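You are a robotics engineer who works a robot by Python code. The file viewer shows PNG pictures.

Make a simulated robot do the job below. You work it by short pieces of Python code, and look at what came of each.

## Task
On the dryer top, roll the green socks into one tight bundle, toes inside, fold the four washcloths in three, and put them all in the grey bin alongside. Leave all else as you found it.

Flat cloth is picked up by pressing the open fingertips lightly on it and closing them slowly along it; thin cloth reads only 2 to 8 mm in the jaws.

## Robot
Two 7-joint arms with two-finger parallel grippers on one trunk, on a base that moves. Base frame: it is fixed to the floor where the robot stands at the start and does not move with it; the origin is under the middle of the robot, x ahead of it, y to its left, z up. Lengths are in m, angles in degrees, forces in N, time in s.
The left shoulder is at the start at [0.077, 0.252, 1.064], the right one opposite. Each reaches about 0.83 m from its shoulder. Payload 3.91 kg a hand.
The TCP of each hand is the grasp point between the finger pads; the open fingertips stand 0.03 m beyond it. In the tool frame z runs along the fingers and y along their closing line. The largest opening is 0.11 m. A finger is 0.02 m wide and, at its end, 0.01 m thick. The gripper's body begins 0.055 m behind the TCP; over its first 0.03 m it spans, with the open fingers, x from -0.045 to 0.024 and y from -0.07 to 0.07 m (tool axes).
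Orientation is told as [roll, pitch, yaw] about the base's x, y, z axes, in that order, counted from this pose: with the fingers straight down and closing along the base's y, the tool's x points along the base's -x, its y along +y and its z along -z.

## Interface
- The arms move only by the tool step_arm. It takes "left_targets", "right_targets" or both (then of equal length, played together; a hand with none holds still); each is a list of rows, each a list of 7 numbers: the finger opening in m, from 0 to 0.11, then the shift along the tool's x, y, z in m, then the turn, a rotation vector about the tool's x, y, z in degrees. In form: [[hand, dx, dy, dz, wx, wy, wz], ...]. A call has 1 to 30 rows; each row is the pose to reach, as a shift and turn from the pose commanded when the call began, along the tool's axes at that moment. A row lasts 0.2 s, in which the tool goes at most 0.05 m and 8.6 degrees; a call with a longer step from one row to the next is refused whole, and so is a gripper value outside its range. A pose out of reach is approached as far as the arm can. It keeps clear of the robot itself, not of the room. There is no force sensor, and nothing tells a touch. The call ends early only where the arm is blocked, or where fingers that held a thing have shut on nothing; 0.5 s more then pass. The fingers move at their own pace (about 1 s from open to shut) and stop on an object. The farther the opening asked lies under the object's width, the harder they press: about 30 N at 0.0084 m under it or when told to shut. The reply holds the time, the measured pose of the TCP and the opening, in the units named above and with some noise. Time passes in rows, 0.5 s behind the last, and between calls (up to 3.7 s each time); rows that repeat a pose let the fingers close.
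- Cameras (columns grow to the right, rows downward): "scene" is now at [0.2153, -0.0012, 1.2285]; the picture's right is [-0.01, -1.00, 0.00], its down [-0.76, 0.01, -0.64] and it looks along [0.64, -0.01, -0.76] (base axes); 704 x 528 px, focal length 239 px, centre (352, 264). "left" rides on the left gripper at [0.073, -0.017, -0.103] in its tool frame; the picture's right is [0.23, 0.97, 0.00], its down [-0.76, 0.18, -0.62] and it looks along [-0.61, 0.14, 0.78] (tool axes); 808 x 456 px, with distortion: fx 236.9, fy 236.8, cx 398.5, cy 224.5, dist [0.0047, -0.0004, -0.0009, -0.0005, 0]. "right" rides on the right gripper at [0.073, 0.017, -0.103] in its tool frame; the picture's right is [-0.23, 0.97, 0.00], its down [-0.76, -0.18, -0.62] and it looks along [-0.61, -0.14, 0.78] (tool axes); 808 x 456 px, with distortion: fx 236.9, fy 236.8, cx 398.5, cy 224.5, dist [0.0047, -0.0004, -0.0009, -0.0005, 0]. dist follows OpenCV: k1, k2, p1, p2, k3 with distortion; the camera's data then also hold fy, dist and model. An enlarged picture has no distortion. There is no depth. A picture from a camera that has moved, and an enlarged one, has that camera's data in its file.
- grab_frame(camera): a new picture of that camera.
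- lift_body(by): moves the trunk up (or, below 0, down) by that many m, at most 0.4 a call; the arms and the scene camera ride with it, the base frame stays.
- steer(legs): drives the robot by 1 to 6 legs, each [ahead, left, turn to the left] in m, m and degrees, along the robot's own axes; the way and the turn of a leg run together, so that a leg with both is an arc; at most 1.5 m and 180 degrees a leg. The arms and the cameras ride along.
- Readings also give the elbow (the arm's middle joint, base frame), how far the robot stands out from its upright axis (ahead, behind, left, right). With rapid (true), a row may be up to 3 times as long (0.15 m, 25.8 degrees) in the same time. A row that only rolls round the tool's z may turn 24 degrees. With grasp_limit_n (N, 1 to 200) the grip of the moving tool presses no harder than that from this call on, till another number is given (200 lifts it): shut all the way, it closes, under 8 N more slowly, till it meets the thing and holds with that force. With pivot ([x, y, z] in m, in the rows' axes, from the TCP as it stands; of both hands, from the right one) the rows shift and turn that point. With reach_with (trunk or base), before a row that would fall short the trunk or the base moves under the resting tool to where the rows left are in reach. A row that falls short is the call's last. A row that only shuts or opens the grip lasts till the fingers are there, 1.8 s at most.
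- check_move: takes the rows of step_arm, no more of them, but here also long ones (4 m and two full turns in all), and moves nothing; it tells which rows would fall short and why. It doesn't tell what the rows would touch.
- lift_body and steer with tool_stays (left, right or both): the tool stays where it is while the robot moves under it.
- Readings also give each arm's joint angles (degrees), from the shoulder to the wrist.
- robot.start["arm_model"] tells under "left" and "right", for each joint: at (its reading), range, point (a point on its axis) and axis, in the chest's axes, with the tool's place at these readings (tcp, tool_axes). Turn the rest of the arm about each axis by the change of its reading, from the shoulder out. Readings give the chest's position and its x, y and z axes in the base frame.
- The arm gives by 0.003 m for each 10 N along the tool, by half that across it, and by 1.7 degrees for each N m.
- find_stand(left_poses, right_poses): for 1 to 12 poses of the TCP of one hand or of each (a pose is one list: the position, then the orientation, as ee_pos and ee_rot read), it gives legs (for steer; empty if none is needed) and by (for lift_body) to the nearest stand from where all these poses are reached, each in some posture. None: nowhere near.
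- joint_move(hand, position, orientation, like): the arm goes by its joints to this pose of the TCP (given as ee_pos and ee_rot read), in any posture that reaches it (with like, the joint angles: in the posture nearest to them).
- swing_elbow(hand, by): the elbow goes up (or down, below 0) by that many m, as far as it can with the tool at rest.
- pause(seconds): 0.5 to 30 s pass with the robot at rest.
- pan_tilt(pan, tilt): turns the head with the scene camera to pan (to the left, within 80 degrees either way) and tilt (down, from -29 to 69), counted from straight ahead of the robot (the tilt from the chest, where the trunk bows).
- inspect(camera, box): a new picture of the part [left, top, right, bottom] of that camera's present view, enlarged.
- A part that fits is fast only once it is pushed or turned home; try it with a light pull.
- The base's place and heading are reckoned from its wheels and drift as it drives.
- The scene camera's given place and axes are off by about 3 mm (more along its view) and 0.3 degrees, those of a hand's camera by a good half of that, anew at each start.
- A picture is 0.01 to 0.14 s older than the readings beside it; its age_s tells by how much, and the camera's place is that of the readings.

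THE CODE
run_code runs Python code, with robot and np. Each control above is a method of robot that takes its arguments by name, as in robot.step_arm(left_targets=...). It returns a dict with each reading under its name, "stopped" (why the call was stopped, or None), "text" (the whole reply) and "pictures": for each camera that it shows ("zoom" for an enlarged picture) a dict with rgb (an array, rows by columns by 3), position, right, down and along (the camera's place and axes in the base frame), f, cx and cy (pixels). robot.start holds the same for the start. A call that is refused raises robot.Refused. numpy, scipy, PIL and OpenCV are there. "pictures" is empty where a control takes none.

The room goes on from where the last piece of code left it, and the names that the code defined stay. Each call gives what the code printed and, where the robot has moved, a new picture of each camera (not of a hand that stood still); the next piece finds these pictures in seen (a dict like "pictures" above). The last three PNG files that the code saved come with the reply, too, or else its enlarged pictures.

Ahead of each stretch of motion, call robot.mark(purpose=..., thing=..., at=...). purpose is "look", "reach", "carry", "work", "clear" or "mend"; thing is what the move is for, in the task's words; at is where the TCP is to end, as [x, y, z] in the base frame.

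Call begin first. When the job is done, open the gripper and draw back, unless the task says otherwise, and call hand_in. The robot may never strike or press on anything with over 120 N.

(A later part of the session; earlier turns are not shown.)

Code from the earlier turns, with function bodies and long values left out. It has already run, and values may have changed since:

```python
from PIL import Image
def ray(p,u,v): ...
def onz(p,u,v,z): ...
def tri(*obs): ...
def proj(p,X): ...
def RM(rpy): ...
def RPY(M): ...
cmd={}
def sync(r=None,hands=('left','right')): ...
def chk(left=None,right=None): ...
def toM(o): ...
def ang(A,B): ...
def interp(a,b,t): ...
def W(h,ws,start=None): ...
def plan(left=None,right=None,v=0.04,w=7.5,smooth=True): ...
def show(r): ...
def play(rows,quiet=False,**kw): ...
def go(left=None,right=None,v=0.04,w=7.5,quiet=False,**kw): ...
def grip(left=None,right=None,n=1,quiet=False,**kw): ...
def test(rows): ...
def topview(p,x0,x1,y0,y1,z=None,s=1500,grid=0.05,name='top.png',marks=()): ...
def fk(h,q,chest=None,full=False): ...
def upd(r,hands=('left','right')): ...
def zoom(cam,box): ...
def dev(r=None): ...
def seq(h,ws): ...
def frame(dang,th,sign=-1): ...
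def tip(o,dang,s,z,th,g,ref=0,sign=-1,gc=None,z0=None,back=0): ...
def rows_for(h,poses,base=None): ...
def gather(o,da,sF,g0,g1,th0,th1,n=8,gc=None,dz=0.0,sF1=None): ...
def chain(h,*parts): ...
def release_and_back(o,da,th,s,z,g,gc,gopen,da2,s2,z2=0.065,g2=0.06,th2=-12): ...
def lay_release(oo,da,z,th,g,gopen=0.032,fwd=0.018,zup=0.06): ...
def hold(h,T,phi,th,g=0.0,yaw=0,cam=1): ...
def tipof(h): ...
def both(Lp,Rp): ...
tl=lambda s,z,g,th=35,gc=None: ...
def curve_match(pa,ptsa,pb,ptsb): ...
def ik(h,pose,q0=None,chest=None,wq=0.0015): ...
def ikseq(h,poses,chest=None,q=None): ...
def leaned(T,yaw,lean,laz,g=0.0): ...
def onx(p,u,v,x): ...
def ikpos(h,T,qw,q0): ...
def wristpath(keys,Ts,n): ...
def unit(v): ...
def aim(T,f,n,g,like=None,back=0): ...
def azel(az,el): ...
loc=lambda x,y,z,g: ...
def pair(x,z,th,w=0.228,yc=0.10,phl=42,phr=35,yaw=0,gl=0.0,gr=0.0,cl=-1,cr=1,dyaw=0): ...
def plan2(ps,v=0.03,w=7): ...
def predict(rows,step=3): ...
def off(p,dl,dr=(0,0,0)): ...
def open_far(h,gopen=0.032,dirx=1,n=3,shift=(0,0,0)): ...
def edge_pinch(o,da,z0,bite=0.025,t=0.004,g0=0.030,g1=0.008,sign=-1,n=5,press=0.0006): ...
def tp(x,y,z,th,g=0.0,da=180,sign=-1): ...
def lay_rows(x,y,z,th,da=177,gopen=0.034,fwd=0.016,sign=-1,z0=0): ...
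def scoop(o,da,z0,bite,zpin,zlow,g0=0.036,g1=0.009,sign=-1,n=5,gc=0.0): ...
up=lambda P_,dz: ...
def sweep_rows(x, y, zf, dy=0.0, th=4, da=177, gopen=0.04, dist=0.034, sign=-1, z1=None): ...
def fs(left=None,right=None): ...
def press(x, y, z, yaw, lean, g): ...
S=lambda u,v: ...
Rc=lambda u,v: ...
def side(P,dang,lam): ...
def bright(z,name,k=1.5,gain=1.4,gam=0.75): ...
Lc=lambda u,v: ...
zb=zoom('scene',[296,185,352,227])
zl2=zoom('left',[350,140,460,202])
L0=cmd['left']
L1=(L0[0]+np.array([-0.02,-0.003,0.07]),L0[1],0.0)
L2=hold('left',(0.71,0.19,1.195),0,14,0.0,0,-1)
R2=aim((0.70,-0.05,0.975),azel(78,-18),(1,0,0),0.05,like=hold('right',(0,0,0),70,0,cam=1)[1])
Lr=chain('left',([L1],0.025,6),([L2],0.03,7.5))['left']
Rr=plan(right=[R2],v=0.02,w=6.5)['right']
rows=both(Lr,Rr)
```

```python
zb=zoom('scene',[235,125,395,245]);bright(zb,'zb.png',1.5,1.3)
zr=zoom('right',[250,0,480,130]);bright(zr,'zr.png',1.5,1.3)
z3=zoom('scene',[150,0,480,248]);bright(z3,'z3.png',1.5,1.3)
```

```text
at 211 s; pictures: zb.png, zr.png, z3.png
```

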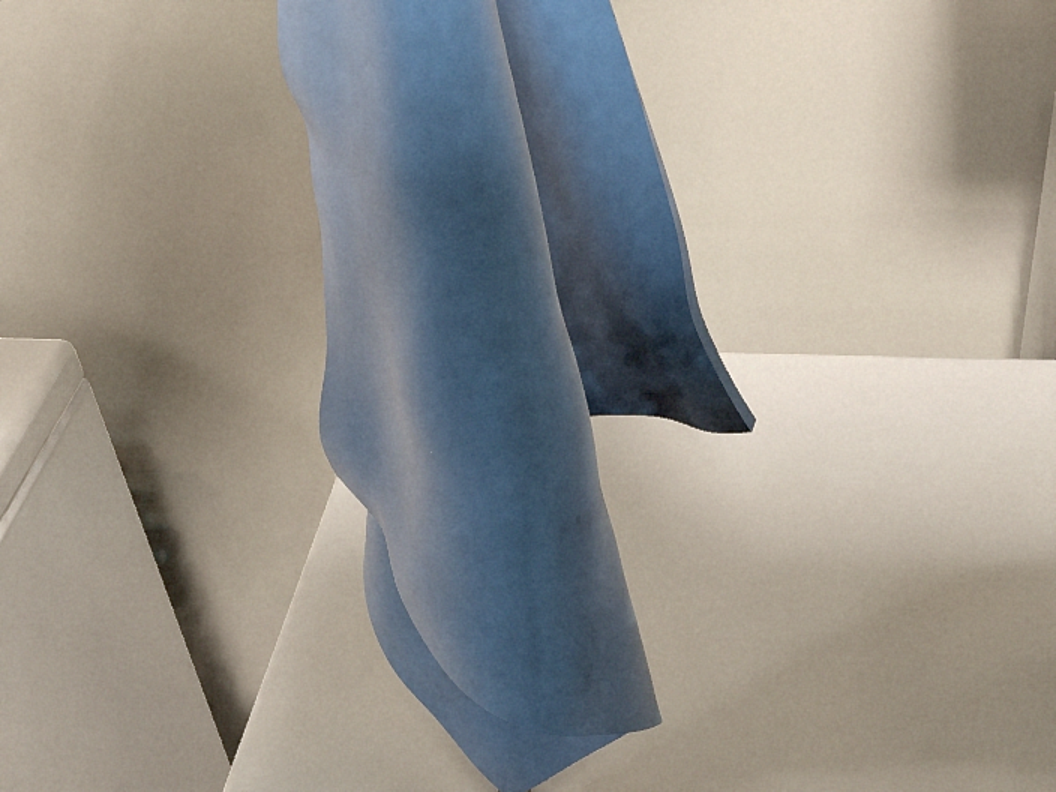

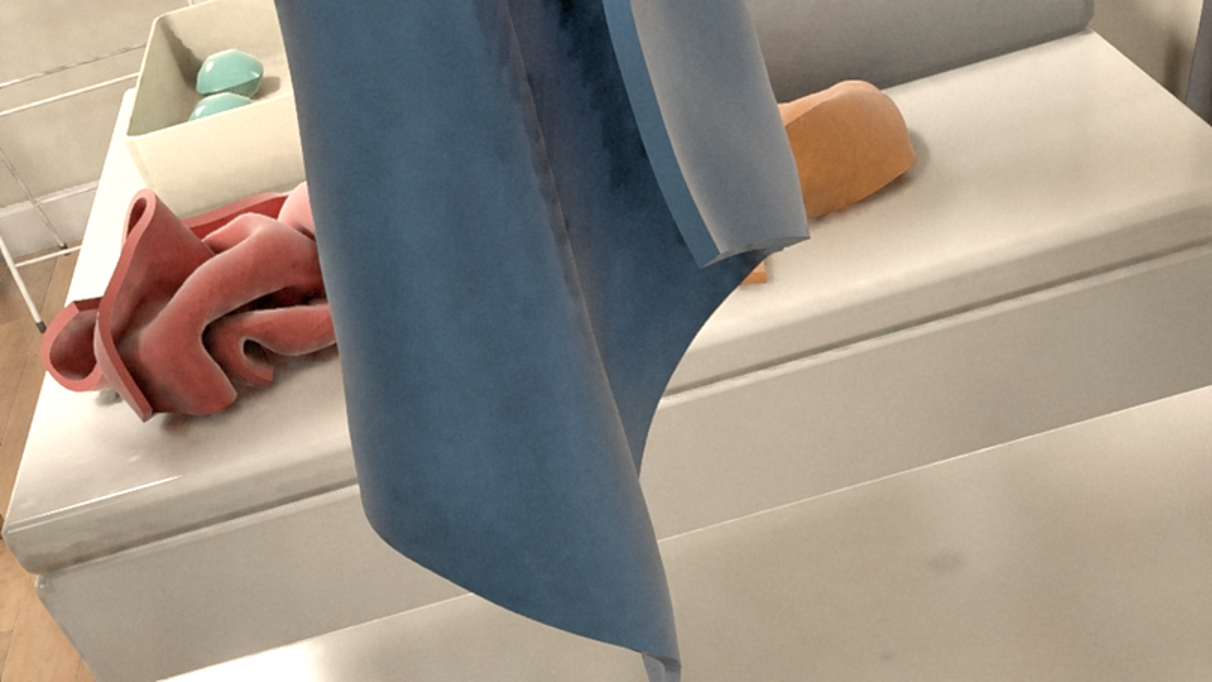

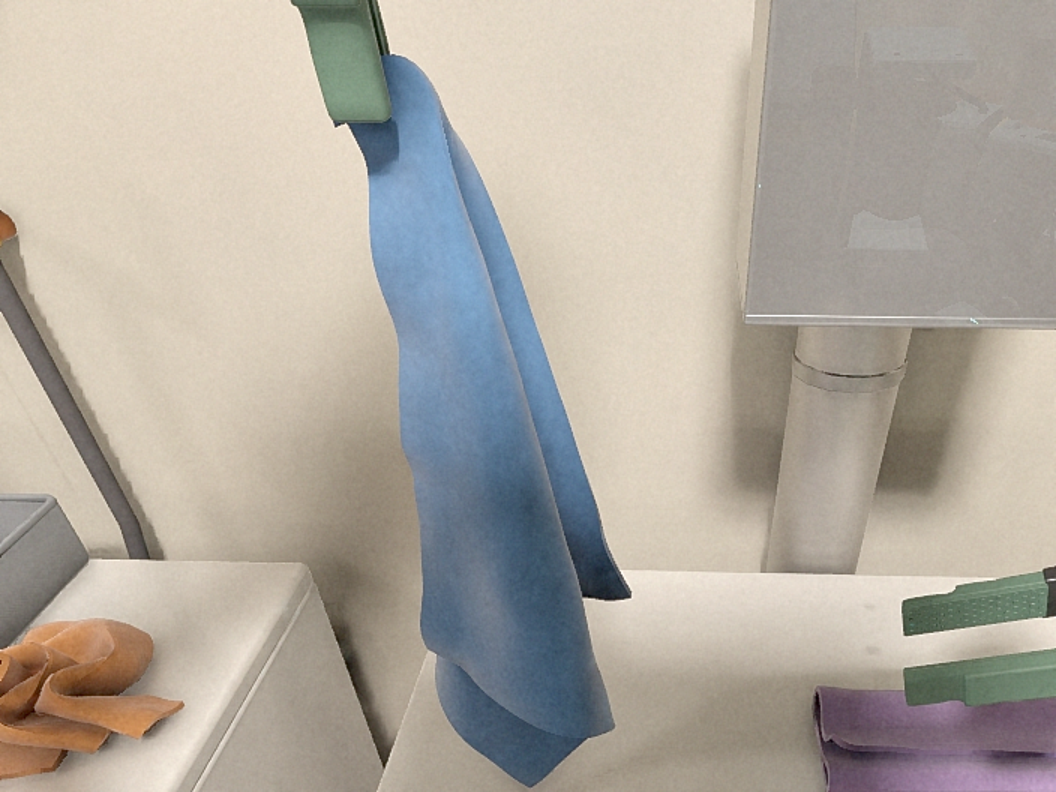

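```python
S=lambda u,v:(zb,u/1.5,v/1.5);Rc=lambda u,v:(zr,u/1.5,v/1.5)
print(tri(S(754,428),Rc(708,264)))
e=curve_match(zr,[(u/1.5,v/1.5) for u,v in [(708,260),(680,205),(650,130),(625,50),(615,5)]],zb,[(u/1.5,v/1.5) for u,v in [(754,428),(720,370),(695,310),(680,240),(655,150),(630,60)]])
print(tri(S(655,415),Rc(808,238)),tri(S(690,428),Rc(760,248)))
zb2=zoom('scene',[235,125,395,245]);zr2=zoom('right',[250,0,480,130])
bright(zb2,'zb.png',1.5,1.3);bright(zr2,'zr.png',1.5,1.3)
```

```text
(array([0.7289, 0.1021, 0.9901]), [0.0015004619716624428, 0.0015004619716624847])
(472.0, 173.33333333333334) [0.7299 0.1036 0.9914] 0.0001
(453.3333333333333, 136.66666666666666) [0.7273 0.1069 0.9994] 0.0
(433.3333333333333, 86.66666666666667) [0.7253 0.1112 1.0096] 0.0001
(416.6666666666667, 33.333333333333336) [0.7242 0.1143 1.0195] 0.0001
(410.0, 3.3333333333333335) [0.7243 0.1163 1.0248] 0.0
(array([0.7537, 0.1305, 0.9789]), [0.0016767952835045731, 0.0016767952835048563]) (array([0.7416, 0.1202, 0.9829]), [0.0022135926209234146, 0.0022135926209232142])
at 214 s; pictures: zb.png, zr.png
```

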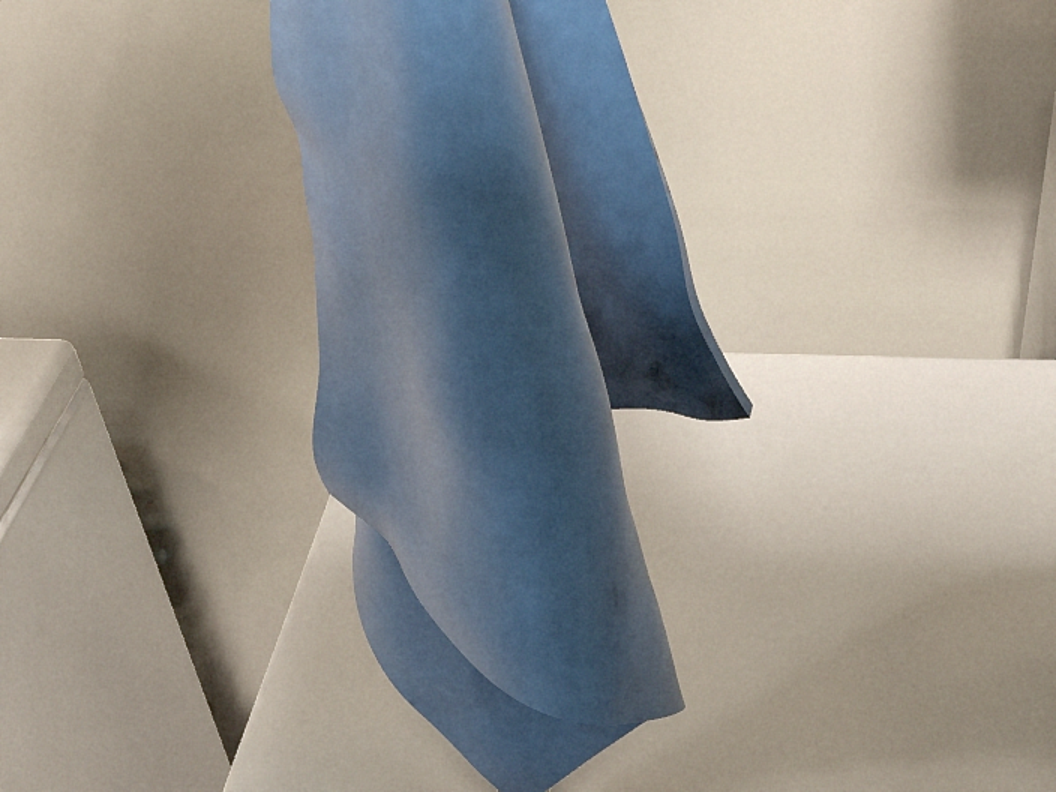

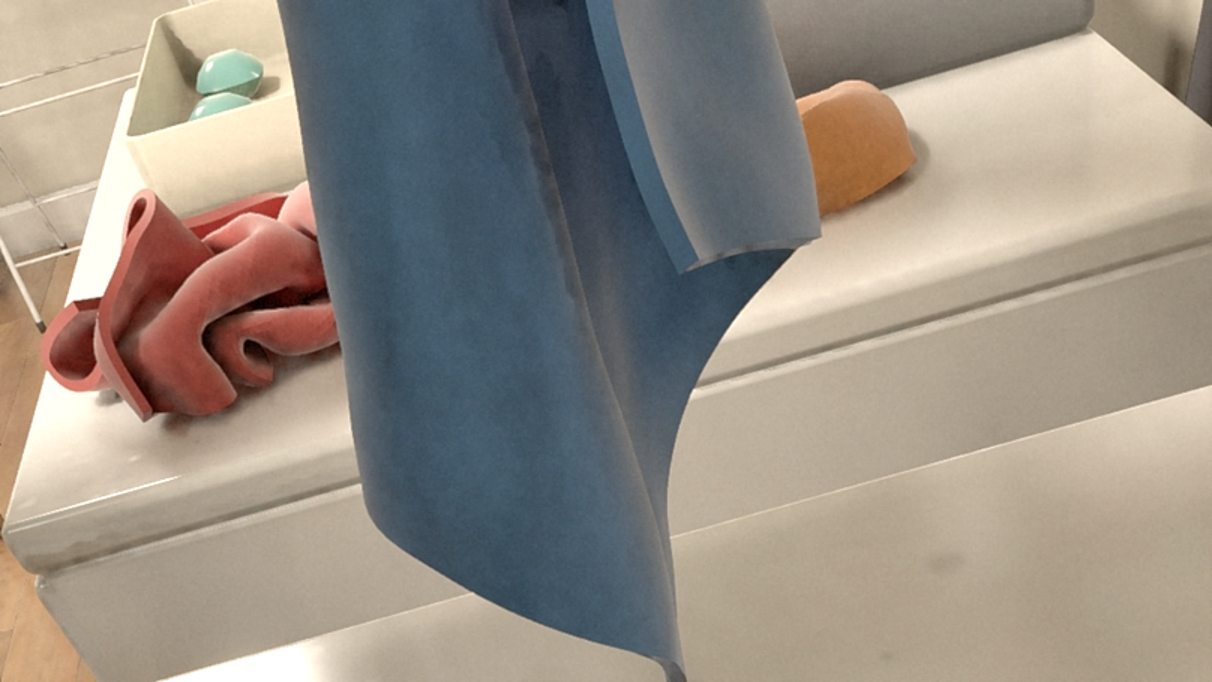

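```python
print(tri((zb2,750/1.5,413/1.5),(zr2,686/1.5,272/1.5)))
T=np.array([0.737,0.125,0.999]);f=azel(68,-12);n=azel(-22,0)
Rg=aim(T,f,n,0.04,like=cmd['right'][1]);Rp=aim(T,f,n,0.04,like=cmd['right'][1],back=0.045)
rows=chain('right',([Rp],0.03,7))
predict({'right':rows['right']+[Rg]},2)
robot.mark(purpose='reach',thing='blue washcloth',at=[float(x) for x in Rg[0]])
r=play(rows)
```

```text
(array([0.7263, 0.1025, 0.9927]), [0.0016571051376905676, 0.0016571051376906177])
right (q4,q5,q6,q7,elbow z) [(104, -35, 30, -64, np.float64(1.05)), (107, -37, 16, -56, np.float64(1.07)), (102, -36, 6, -52, np.float64(1.09)), (102, -36, 6, -52, np.float64(1.09))]
t 215.9 stopped: None
  left [0.7031, 0.1897, 1.224] [13.9, -0.1, -90.2] g 0.0042 q [162.8, 12.0, -96.7, 59.7, 113.5, -102.3, -41.5] elb [0.4651, 0.395, 1.2809]
  right [0.7098, 0.0567, 1.0143] [0.0, 78.0, -112.2] g 0.039 q [127.2, 46.1, -98.9, 107.3, -40.3, 9.0, -48.9] elb [0.4649, -0.368, 1.0851]
at 216 s; pictures: scene, right
```

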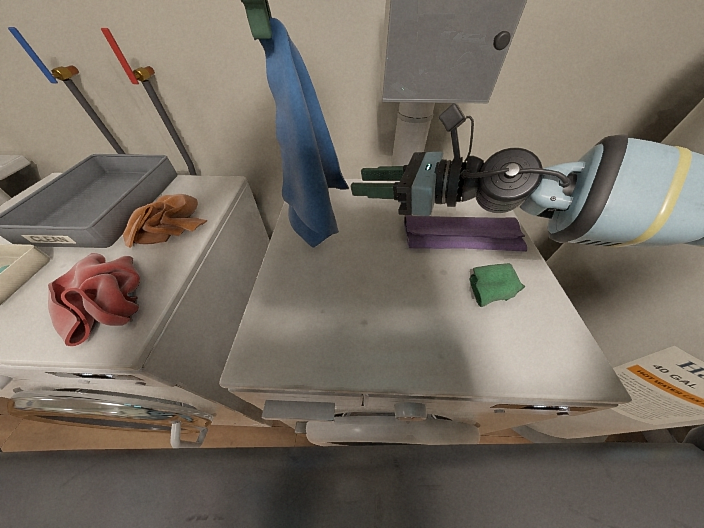

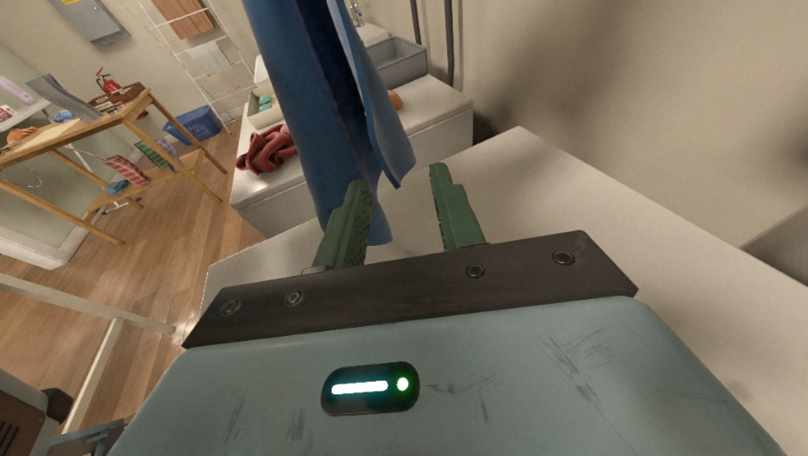

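```python
zb=zoom('scene',[300,140,400,215]);bright(zb,'zb.png',1.5,1.3)
zr=zoom('right',[290,80,520,210]);bright(zr,'zr.png',1.5,1.3)
```

```text
at 217 s; pictures: zb.png, zr.png
```

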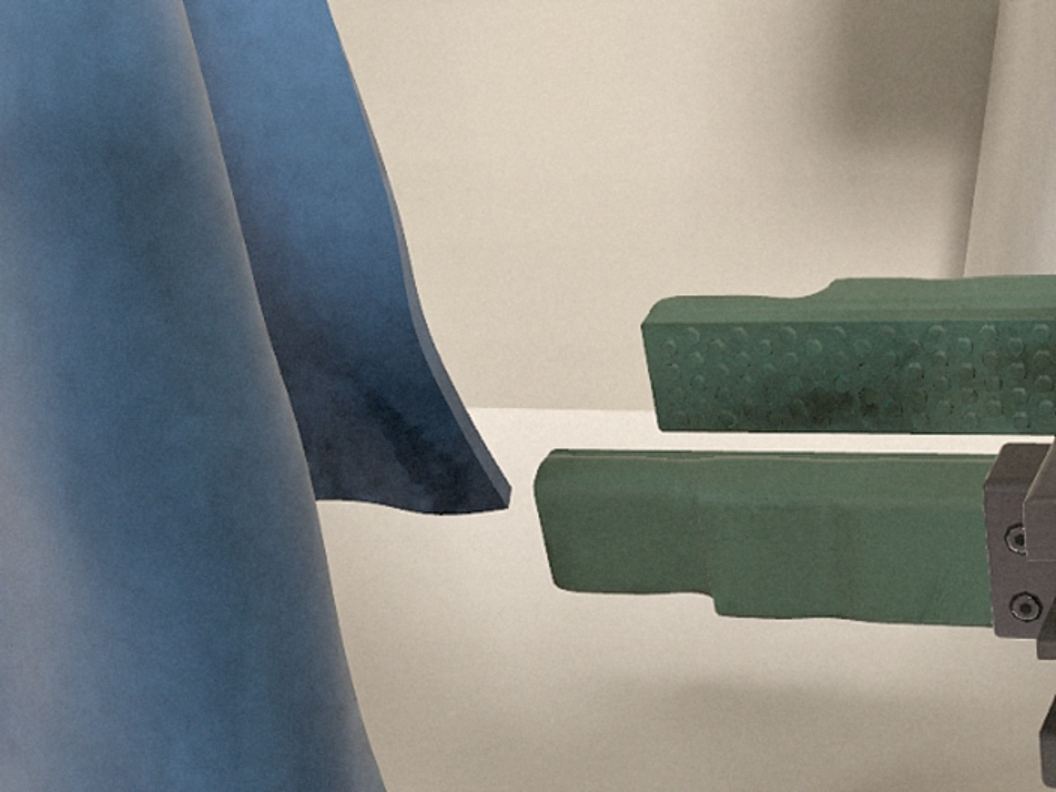

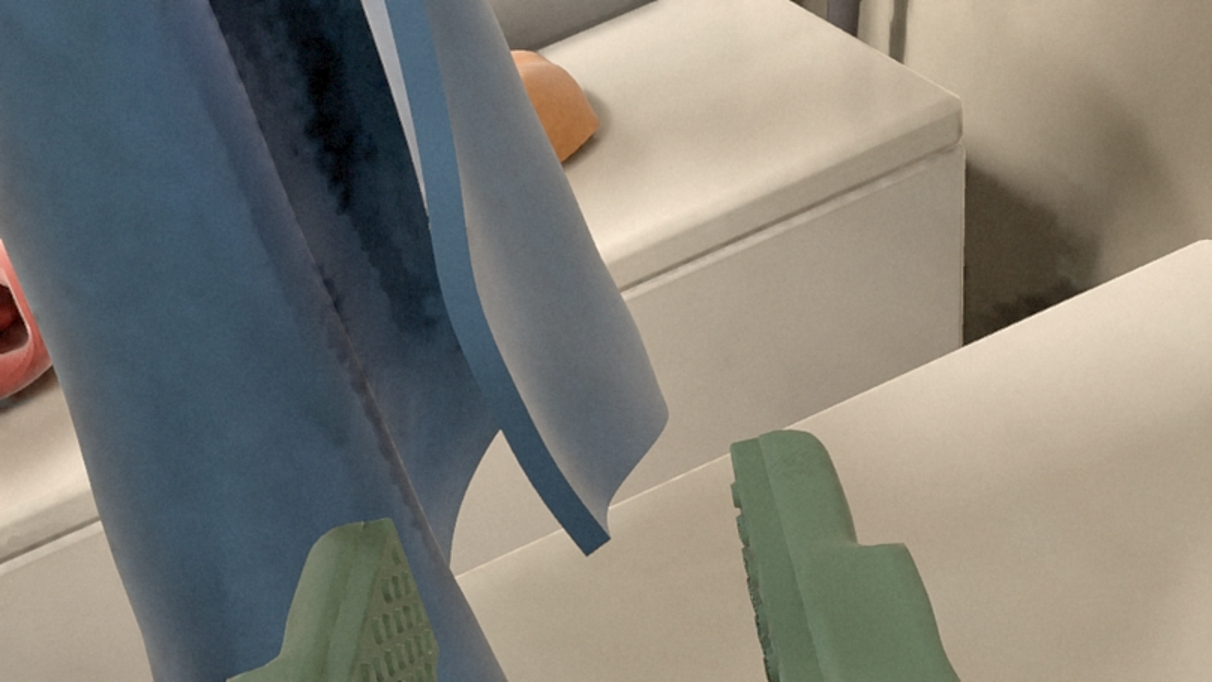

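```python
X,e=tri((zb,510/1.5,497/1.5),(zr,598/1.5,547/1.5));print(X,e)
M=cmd['right'][1];print('corner in tool frame from final tip',M.T@(X-T))
T2=X+M@np.array([0.011,0.002,0.025])
print(T2)
Rg=aim(T2,f,n,0.04,like=M)
rows=chain('right',([Rg],0.018,7),[(Rg[0],Rg[1],0.02),(Rg[0],Rg[1],0.0)])
r=play(rows,grasp_limit_n=20)
zb=zoom('scene',[290,140,390,215]);bright(zb,'zb.png',1.5,1.3)
```

```text
[0.7293 0.1025 0.9922] [0.0018295612120806022, 0.001829561212080599]
corner in tool frame from final tip [-0.0116  0.0013 -0.0218]
[0.7412 0.1265 0.9978]
t 218.9 stopped: None
  left [0.7031, 0.19, 1.2239] [13.9, -0.1, -90.2] g 0.0042 q [162.8, 12.0, -96.7, 59.7, 113.5, -102.3, -41.5] elb [0.4651, 0.395, 1.2809]
  right [0.7309, 0.0992, 1.0042] [-0.1, 78.0, -112.3] g 0.003 q [126.1, 37.9, -99.4, 100.8, -40.7, 7.0, -48.3] elb [0.494, -0.33, 1.0819]
at 219 s; pictures: scene, right, zb.png
```

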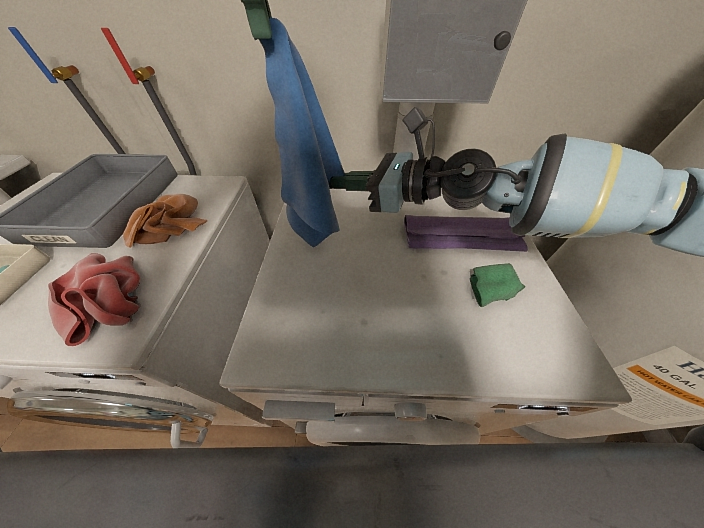

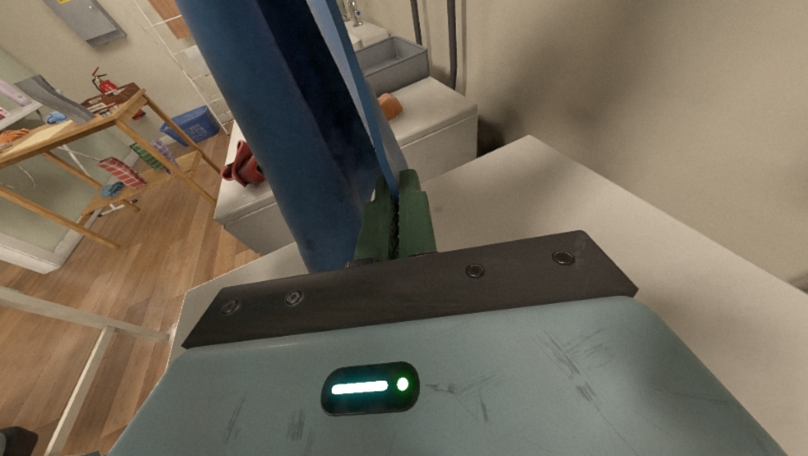

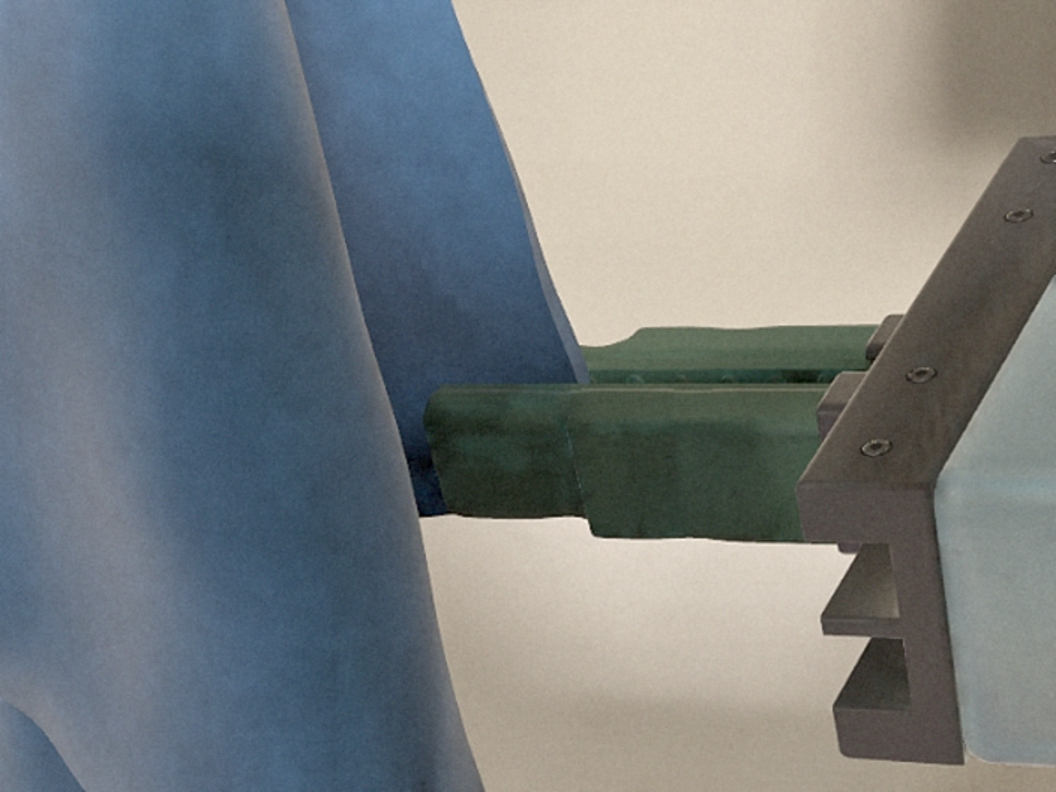

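```python
PB=lambda x,z,th,w=0.218,**k: pair(x,z,th,w=w,yc=0.135,phl=k.pop('phl',10),phr=k.pop('phr',15),**k)
p1=PB(0.755,1.135,12)
rows=plan2([p1],v=0.025,w=7)
test(rows);predict(rows,2)
print([round(float(np.linalg.norm((a[0]+0.03*a[1][:,2])-(b[0]+0.03*b[1][:,2]))),3) for a,b in zip(rows['left'],rows['right'])])
robot.mark(purpose='work',thing='blue washcloth',at=[float(x) for x in p1[1][0]])
r=play(rows)
```

```text
10 rows: every row is in reach
left (q4,q5,q6,q7,elbow z) [(61, 113, -100, -42, np.float64(1.27)), (63, 113, -98, -43, np.float64(1.26)), (63, 113, -97, -45, np.float64(1.25)), (64, 113, -95, -46, np.float64(1.24)), (64, 114, -94, -48, np.float64(1.23)), (64, 114, -94, -48, np.float64(1.23))]
right (q4,q5,q6,q7,elbow z) [(98, -43, 19, -41, np.float64(1.15)), (92, -43, 34, -39, np.float64(1.2)), (83, -44, 50, -40, np.float64(1.23)), (73, -44, 66, -45, np.float64(1.26)), (61, -46, 80, -51, np.float64(1.27)), (61, -46, 81, -51, np.float64(1.27))]
[0.196, 0.186, 0.178, 0.173, 0.171, 0.174, 0.18, 0.19, 0.203, 0.218]
t 222.3 stopped: None
  left [0.7494, 0.2492, 1.1637] [12.2, -9.8, -92.1] g 0.0042 q [154.9, 22.8, -96.7, 63.3, 114.1, -93.3, -48.4] elb [0.4821, 0.457, 1.2352]
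  right [0.7496, 0.0171, 1.1631] [12.3, 14.7, -86.8] g 0.0032 q [159.7, 16.4, -107.5, 61.0, -52.7, 83.9, -48.5] elb [0.4777, -0.215, 1.259]
at 222 s; pictures: scene, right, left
```

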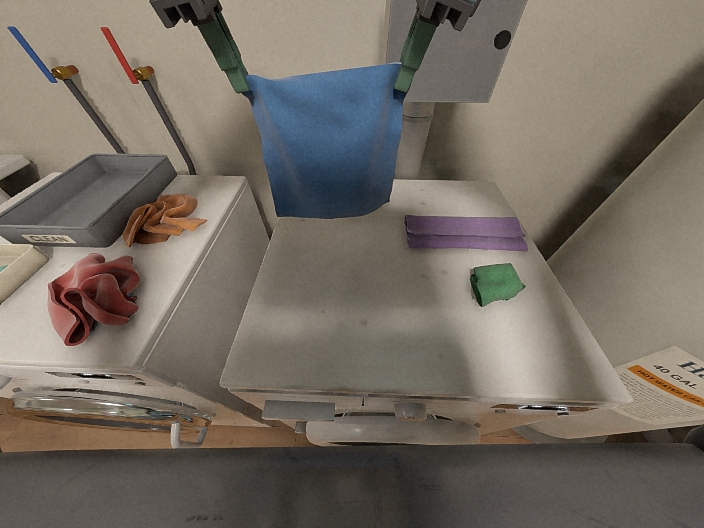

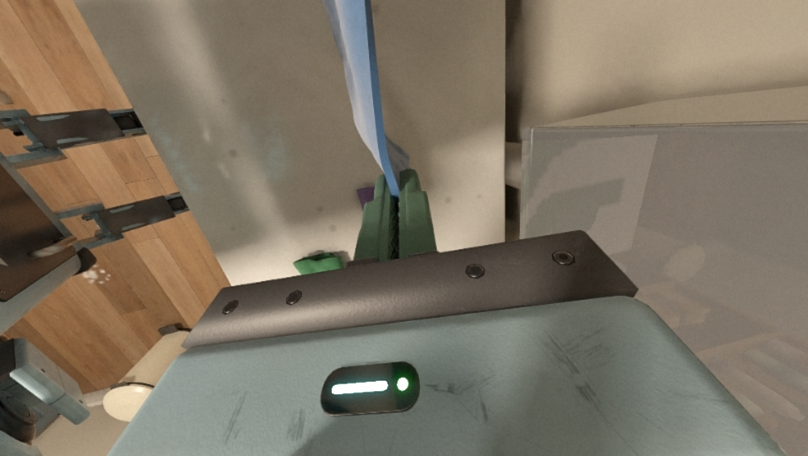

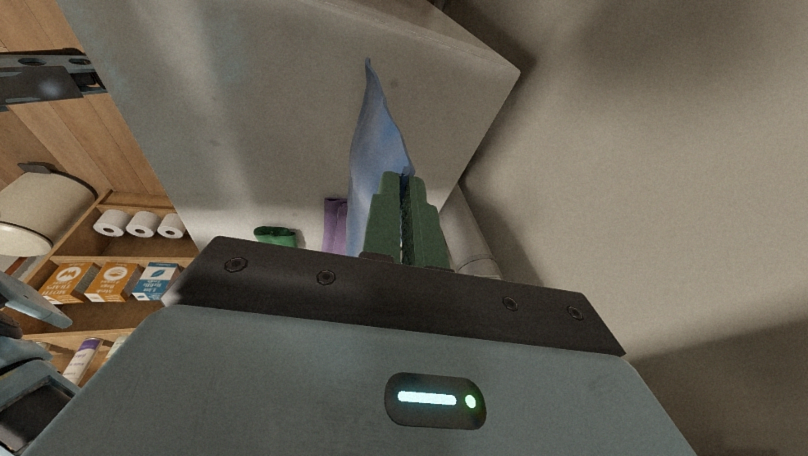

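```python
zb=zoom('scene',[170,30,470,255]);bright(zb,'zb.png',1.5,1.3)
pl=robot.grab_frame(camera='left')['pictures']['left']
pr=robot.grab_frame(camera='right')['pictures']['right']
Image.fromarray(np.vstack([pl['rgb'],pr['rgb']])).save('h.png')
```

```text
at 224 s; pictures: zb.png, h.png
```

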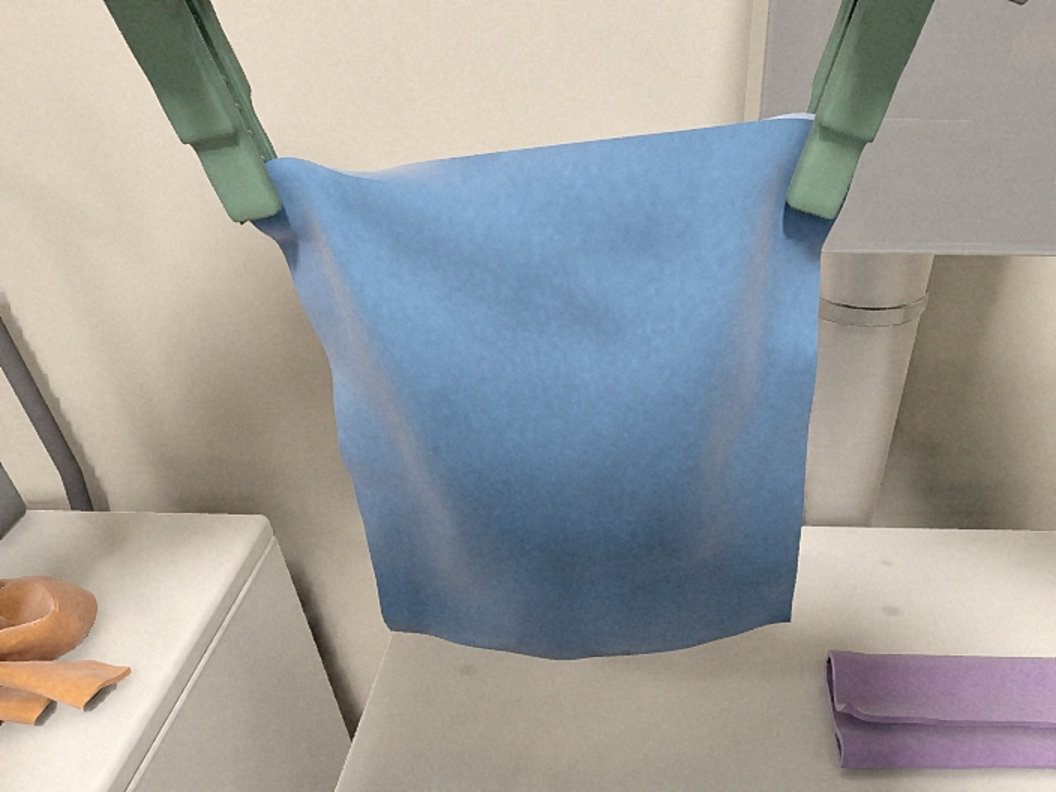

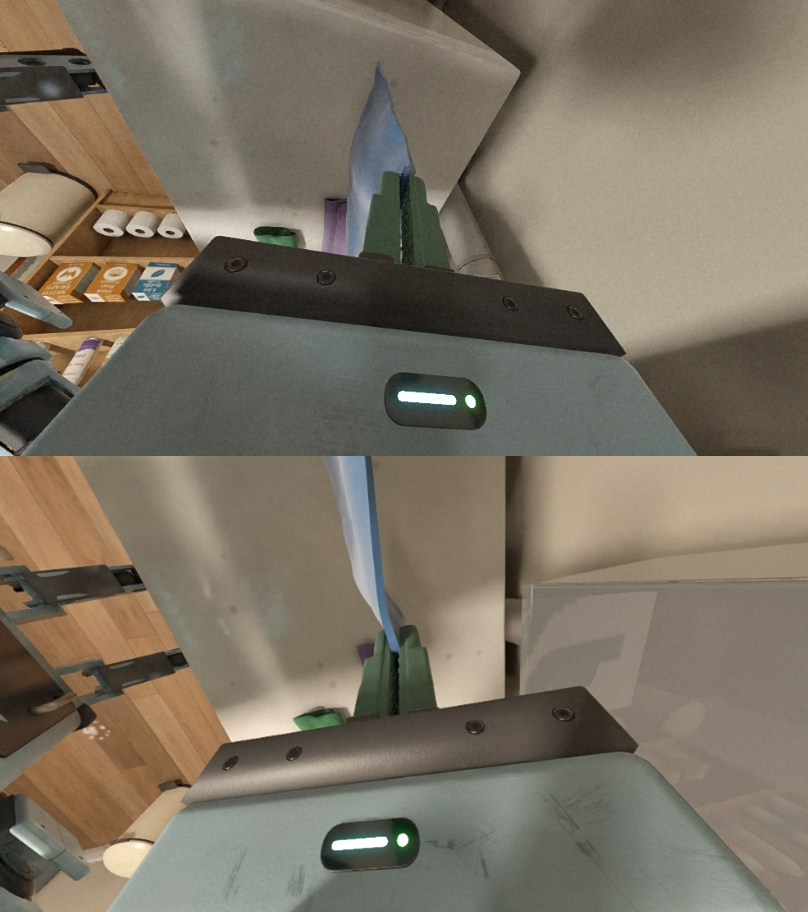

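```python
S=lambda u,v:(zb,u/1.5,v/1.5)
print('BL',tri(S(390,630),(pl,379,62)))
for n_,uv in dict(BL=(390,630),BR=(791,620),BM=(560,659),TL=(275,158),TL2=(380,178),TR=(812,116),tipL=(255,222),tipR=(812,216)).items(): print(n_,onx(*S(*uv),0.755))
```

```text
BL (array([0.7676, 0.2482, 0.9176]), [0.0012551959098354014, 0.0012551959098354155])
BL [0.755  0.2426 0.9279]
BR [0.755  0.0092 0.9326]
BM [0.755  0.1452 0.9055]
TL [0.755  0.2364 1.1479]
TL2 [0.755  0.1979 1.1416]
TR [0.755  0.0325 1.1599]
tipL [0.755  0.2512 1.1274]
tipR [0.755  0.0276 1.1287]
at 224 s; pictures: none, as the robot has not moved
```

```python
o_=lambda p,dr: off(p,(0,0,0),dr)
ps=[o_(PB(0.765,1.105,12,0.221),(0,0,-0.008)),o_(PB(0.675,1.005,16,0.221),(0,0,-0.008)),o_(PB(0.58,0.922,16,0.221),(0.003,0,-0.008))]
rows=plan2(ps,v=0.022,w=7)
test(rows);predict(rows,3)
robot.mark(purpose='work',thing='blue washcloth',at=[float(x) for x in ps[-1][1][0]])
r=play(rows)
```

```text
14 rows: every row is in reach
left (q4,q5,q6,q7,elbow z) [(75, 112, -87, -44, np.float64(1.22)), (94, 107, -80, -33, np.float64(1.2)), (110, 102, -75, -24, np.float64(1.19)), (123, 96, -71, -14, np.float64(1.18)), (131, 91, -70, -8, np.float64(1.17))]
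right (q4,q5,q6,q7,elbow z) [(74, -56, 75, -44, np.float64(1.24)), (93, -62, 65, -33, np.float64(1.24)), (108, -69, 58, -23, np.float64(1.24)), (120, -78, 52, -11, np.float64(1.24)), (128, -85, 49, -2, np.float64(1.23))]
t 228.4 stopped: None
  left [0.5726, 0.2507, 0.95] [15.9, -9.4, -92.7] g 0.0042 q [148.8, 46.6, -106.8, 130.2, 91.7, -68.7, -8.1] elb [0.4381, 0.5771, 1.171]
  right [0.575, 0.0157, 0.942] [16.3, 14.4, -85.6] g 0.0032 q [151.6, 36.9, -111.8, 127.6, -88.9, 57.7, -1.8] elb [0.4651, -0.326, 1.1961]
at 228 s; pictures: scene, right, left
```

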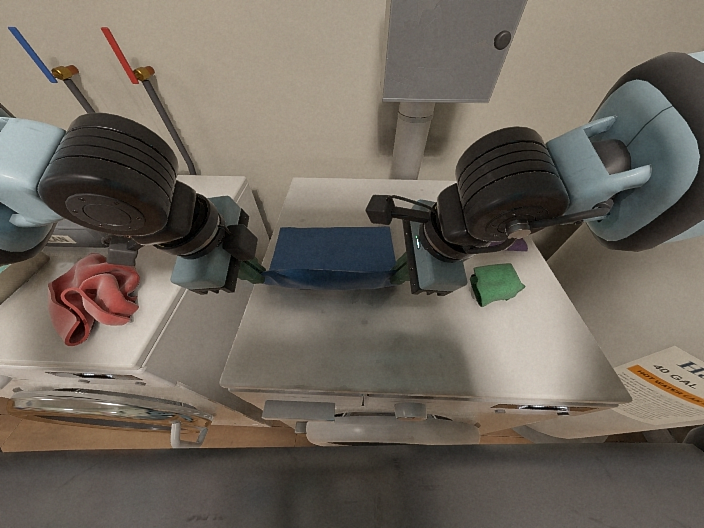

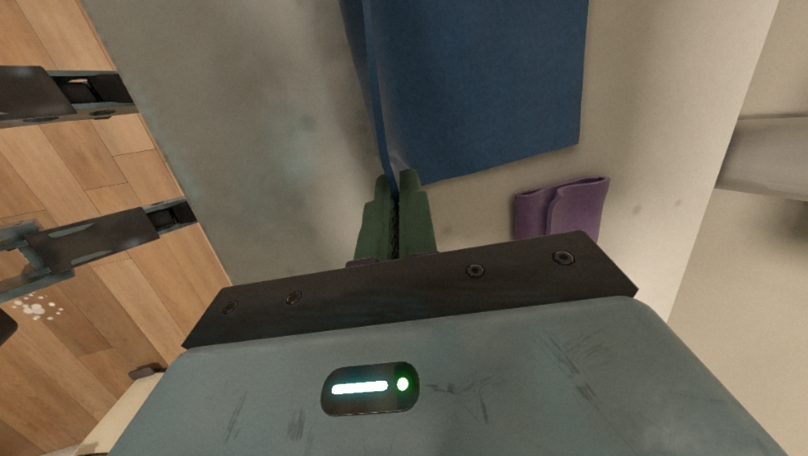

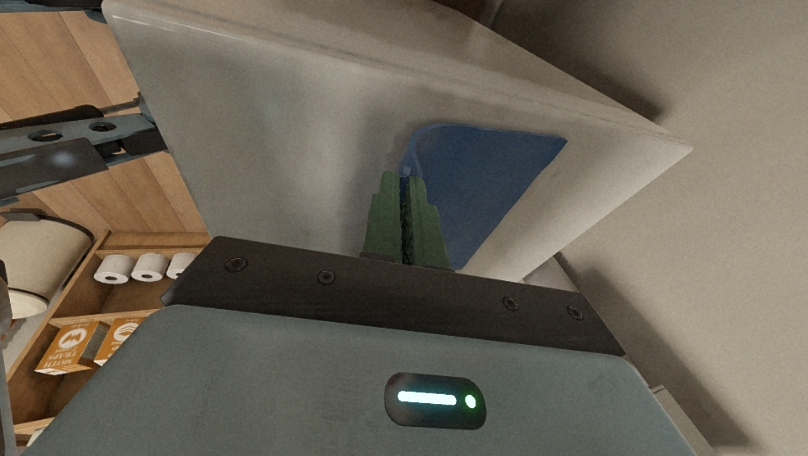

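```python
zb=zoom('scene',[215,160,455,340]);bright(zb,'zb.png',1.5,1.3)
topview(zb,0.50,0.85,-0.06,0.33,z=0.858,s=2500,grid=0.02)
pl=robot.grab_frame(camera='left')['pictures']['left']
pr=robot.grab_frame(camera='right')['pictures']['right']
Image.fromarray(np.vstack([pl['rgb'],pr['rgb']])).save('h.png')
```

```text
at 229 s; pictures: zb.png, top.png, h.png
```

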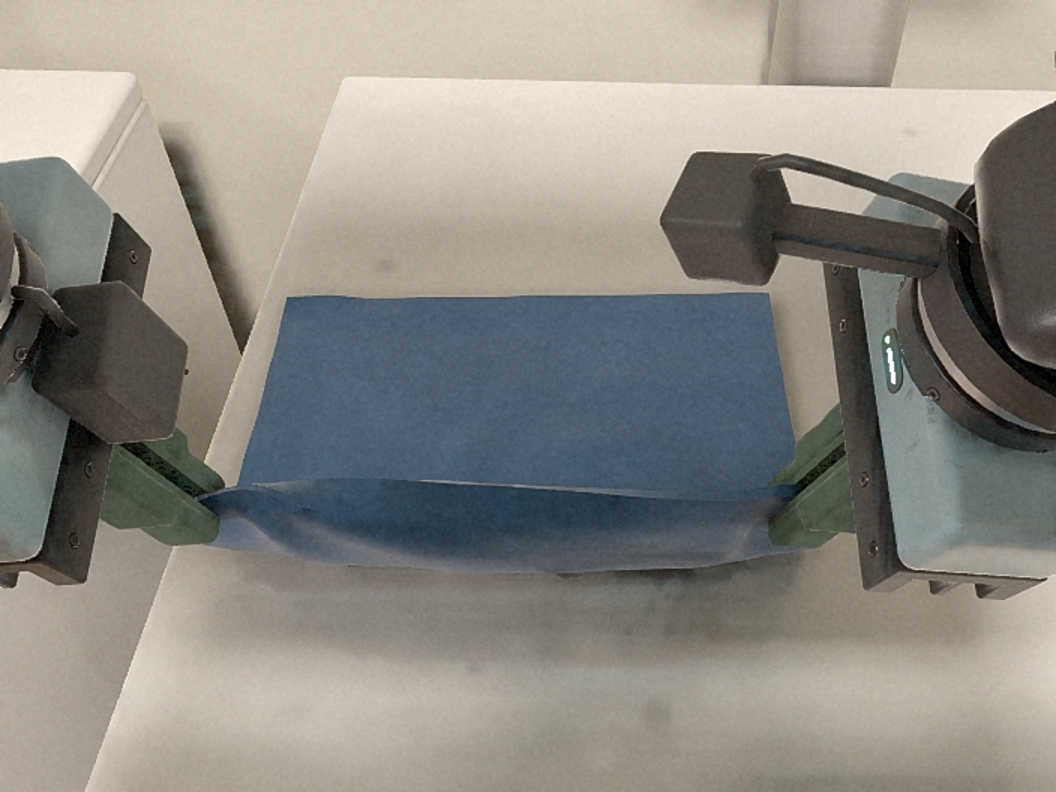

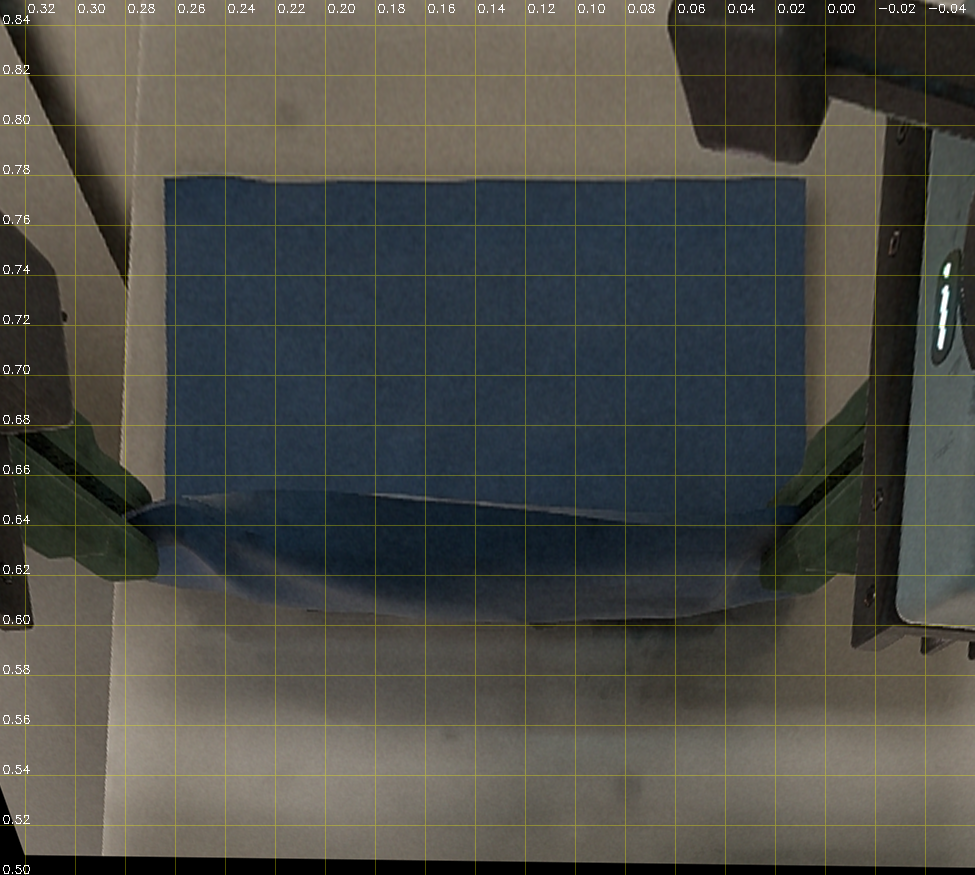

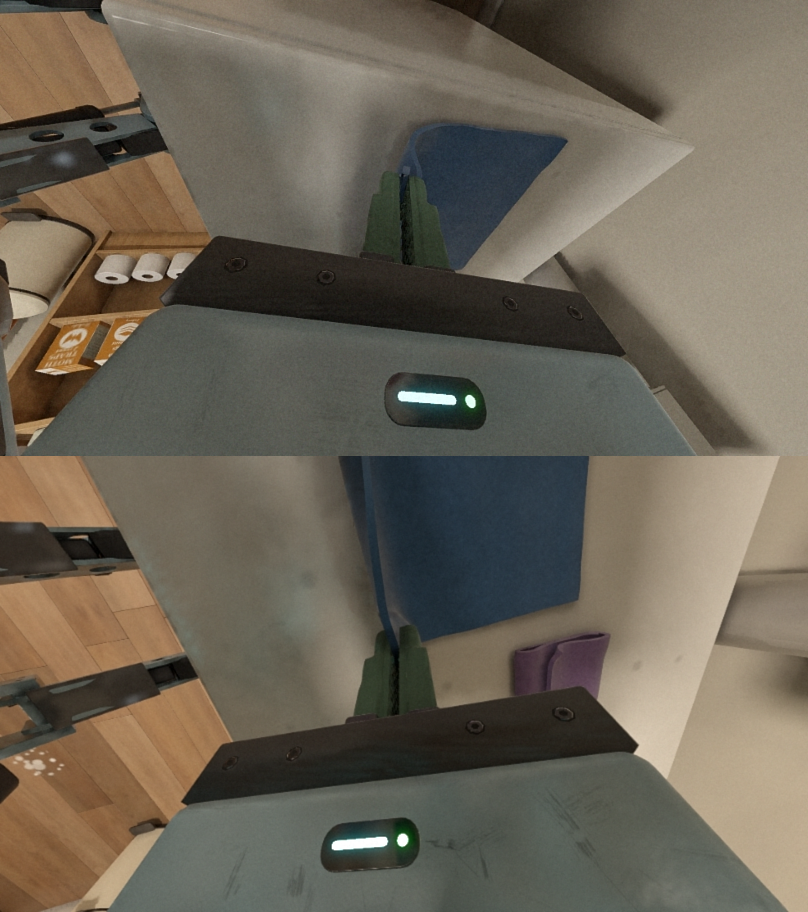

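```python
ps=[o_(PB(0.612,0.914,0,0.223),(-0.002,0,-0.011)),o_(PB(0.638,0.894,-16,0.225),(-0.010,0,-0.005)),o_(PB(0.650,0.875,-26,0.227),(-0.012,0,-0.001))]
rows=plan2(ps,v=0.013,w=6)
test(rows);predict(rows,3)
robot.mark(purpose='work',thing='blue washcloth',at=[float(x) for x in ps[-1][1][0]])
r=play(rows)
zb=zoom('scene',[215,160,455,340]);bright(zb,'zb.png',1.5,1.3)
topview(zb,0.55,0.82,-0.06,0.33,z=0.862,s=2500,grid=0.02)
zl=zoom('left',[270,70,520,211]);bright(zl,'zl.png',1.3,1.5)
```

```text
9 rows: every row is in reach
left (q4,q5,q6,q7,elbow z) [(114, 107, -74, -22, np.float64(1.16)), (96, 118, -83, -33, np.float64(1.13)), (77, 125, -93, -42, np.float64(1.1)), (77, 125, -93, -42, np.float64(1.1))]
right (q4,q5,q6,q7,elbow z) [(112, -72, 64, -18, np.float64(1.17)), (96, -59, 74, -29, np.float64(1.14)), (80, -50, 85, -37, np.float64(1.11)), (80, -50, 85, -37, np.float64(1.11))]
t 230.8 stopped: None
  left [0.6635, 0.2537, 0.9014] [-26.4, -9.1, -85.6] g 0.0042 q [131.6, 28.5, -105.3, 77.2, 126.4, -92.2, -42.5] elb [0.515, 0.4892, 1.1089]
  right [0.6499, 0.0135, 0.9002] [-26.9, 13.7, -96.5] g 0.0032 q [132.5, 24.4, -107.0, 79.6, -48.1, 83.8, -38.5] elb [0.525, -0.2601, 1.1149]
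at 231 s; pictures: scene, right, left, zb.png, top.png, zl.png
```

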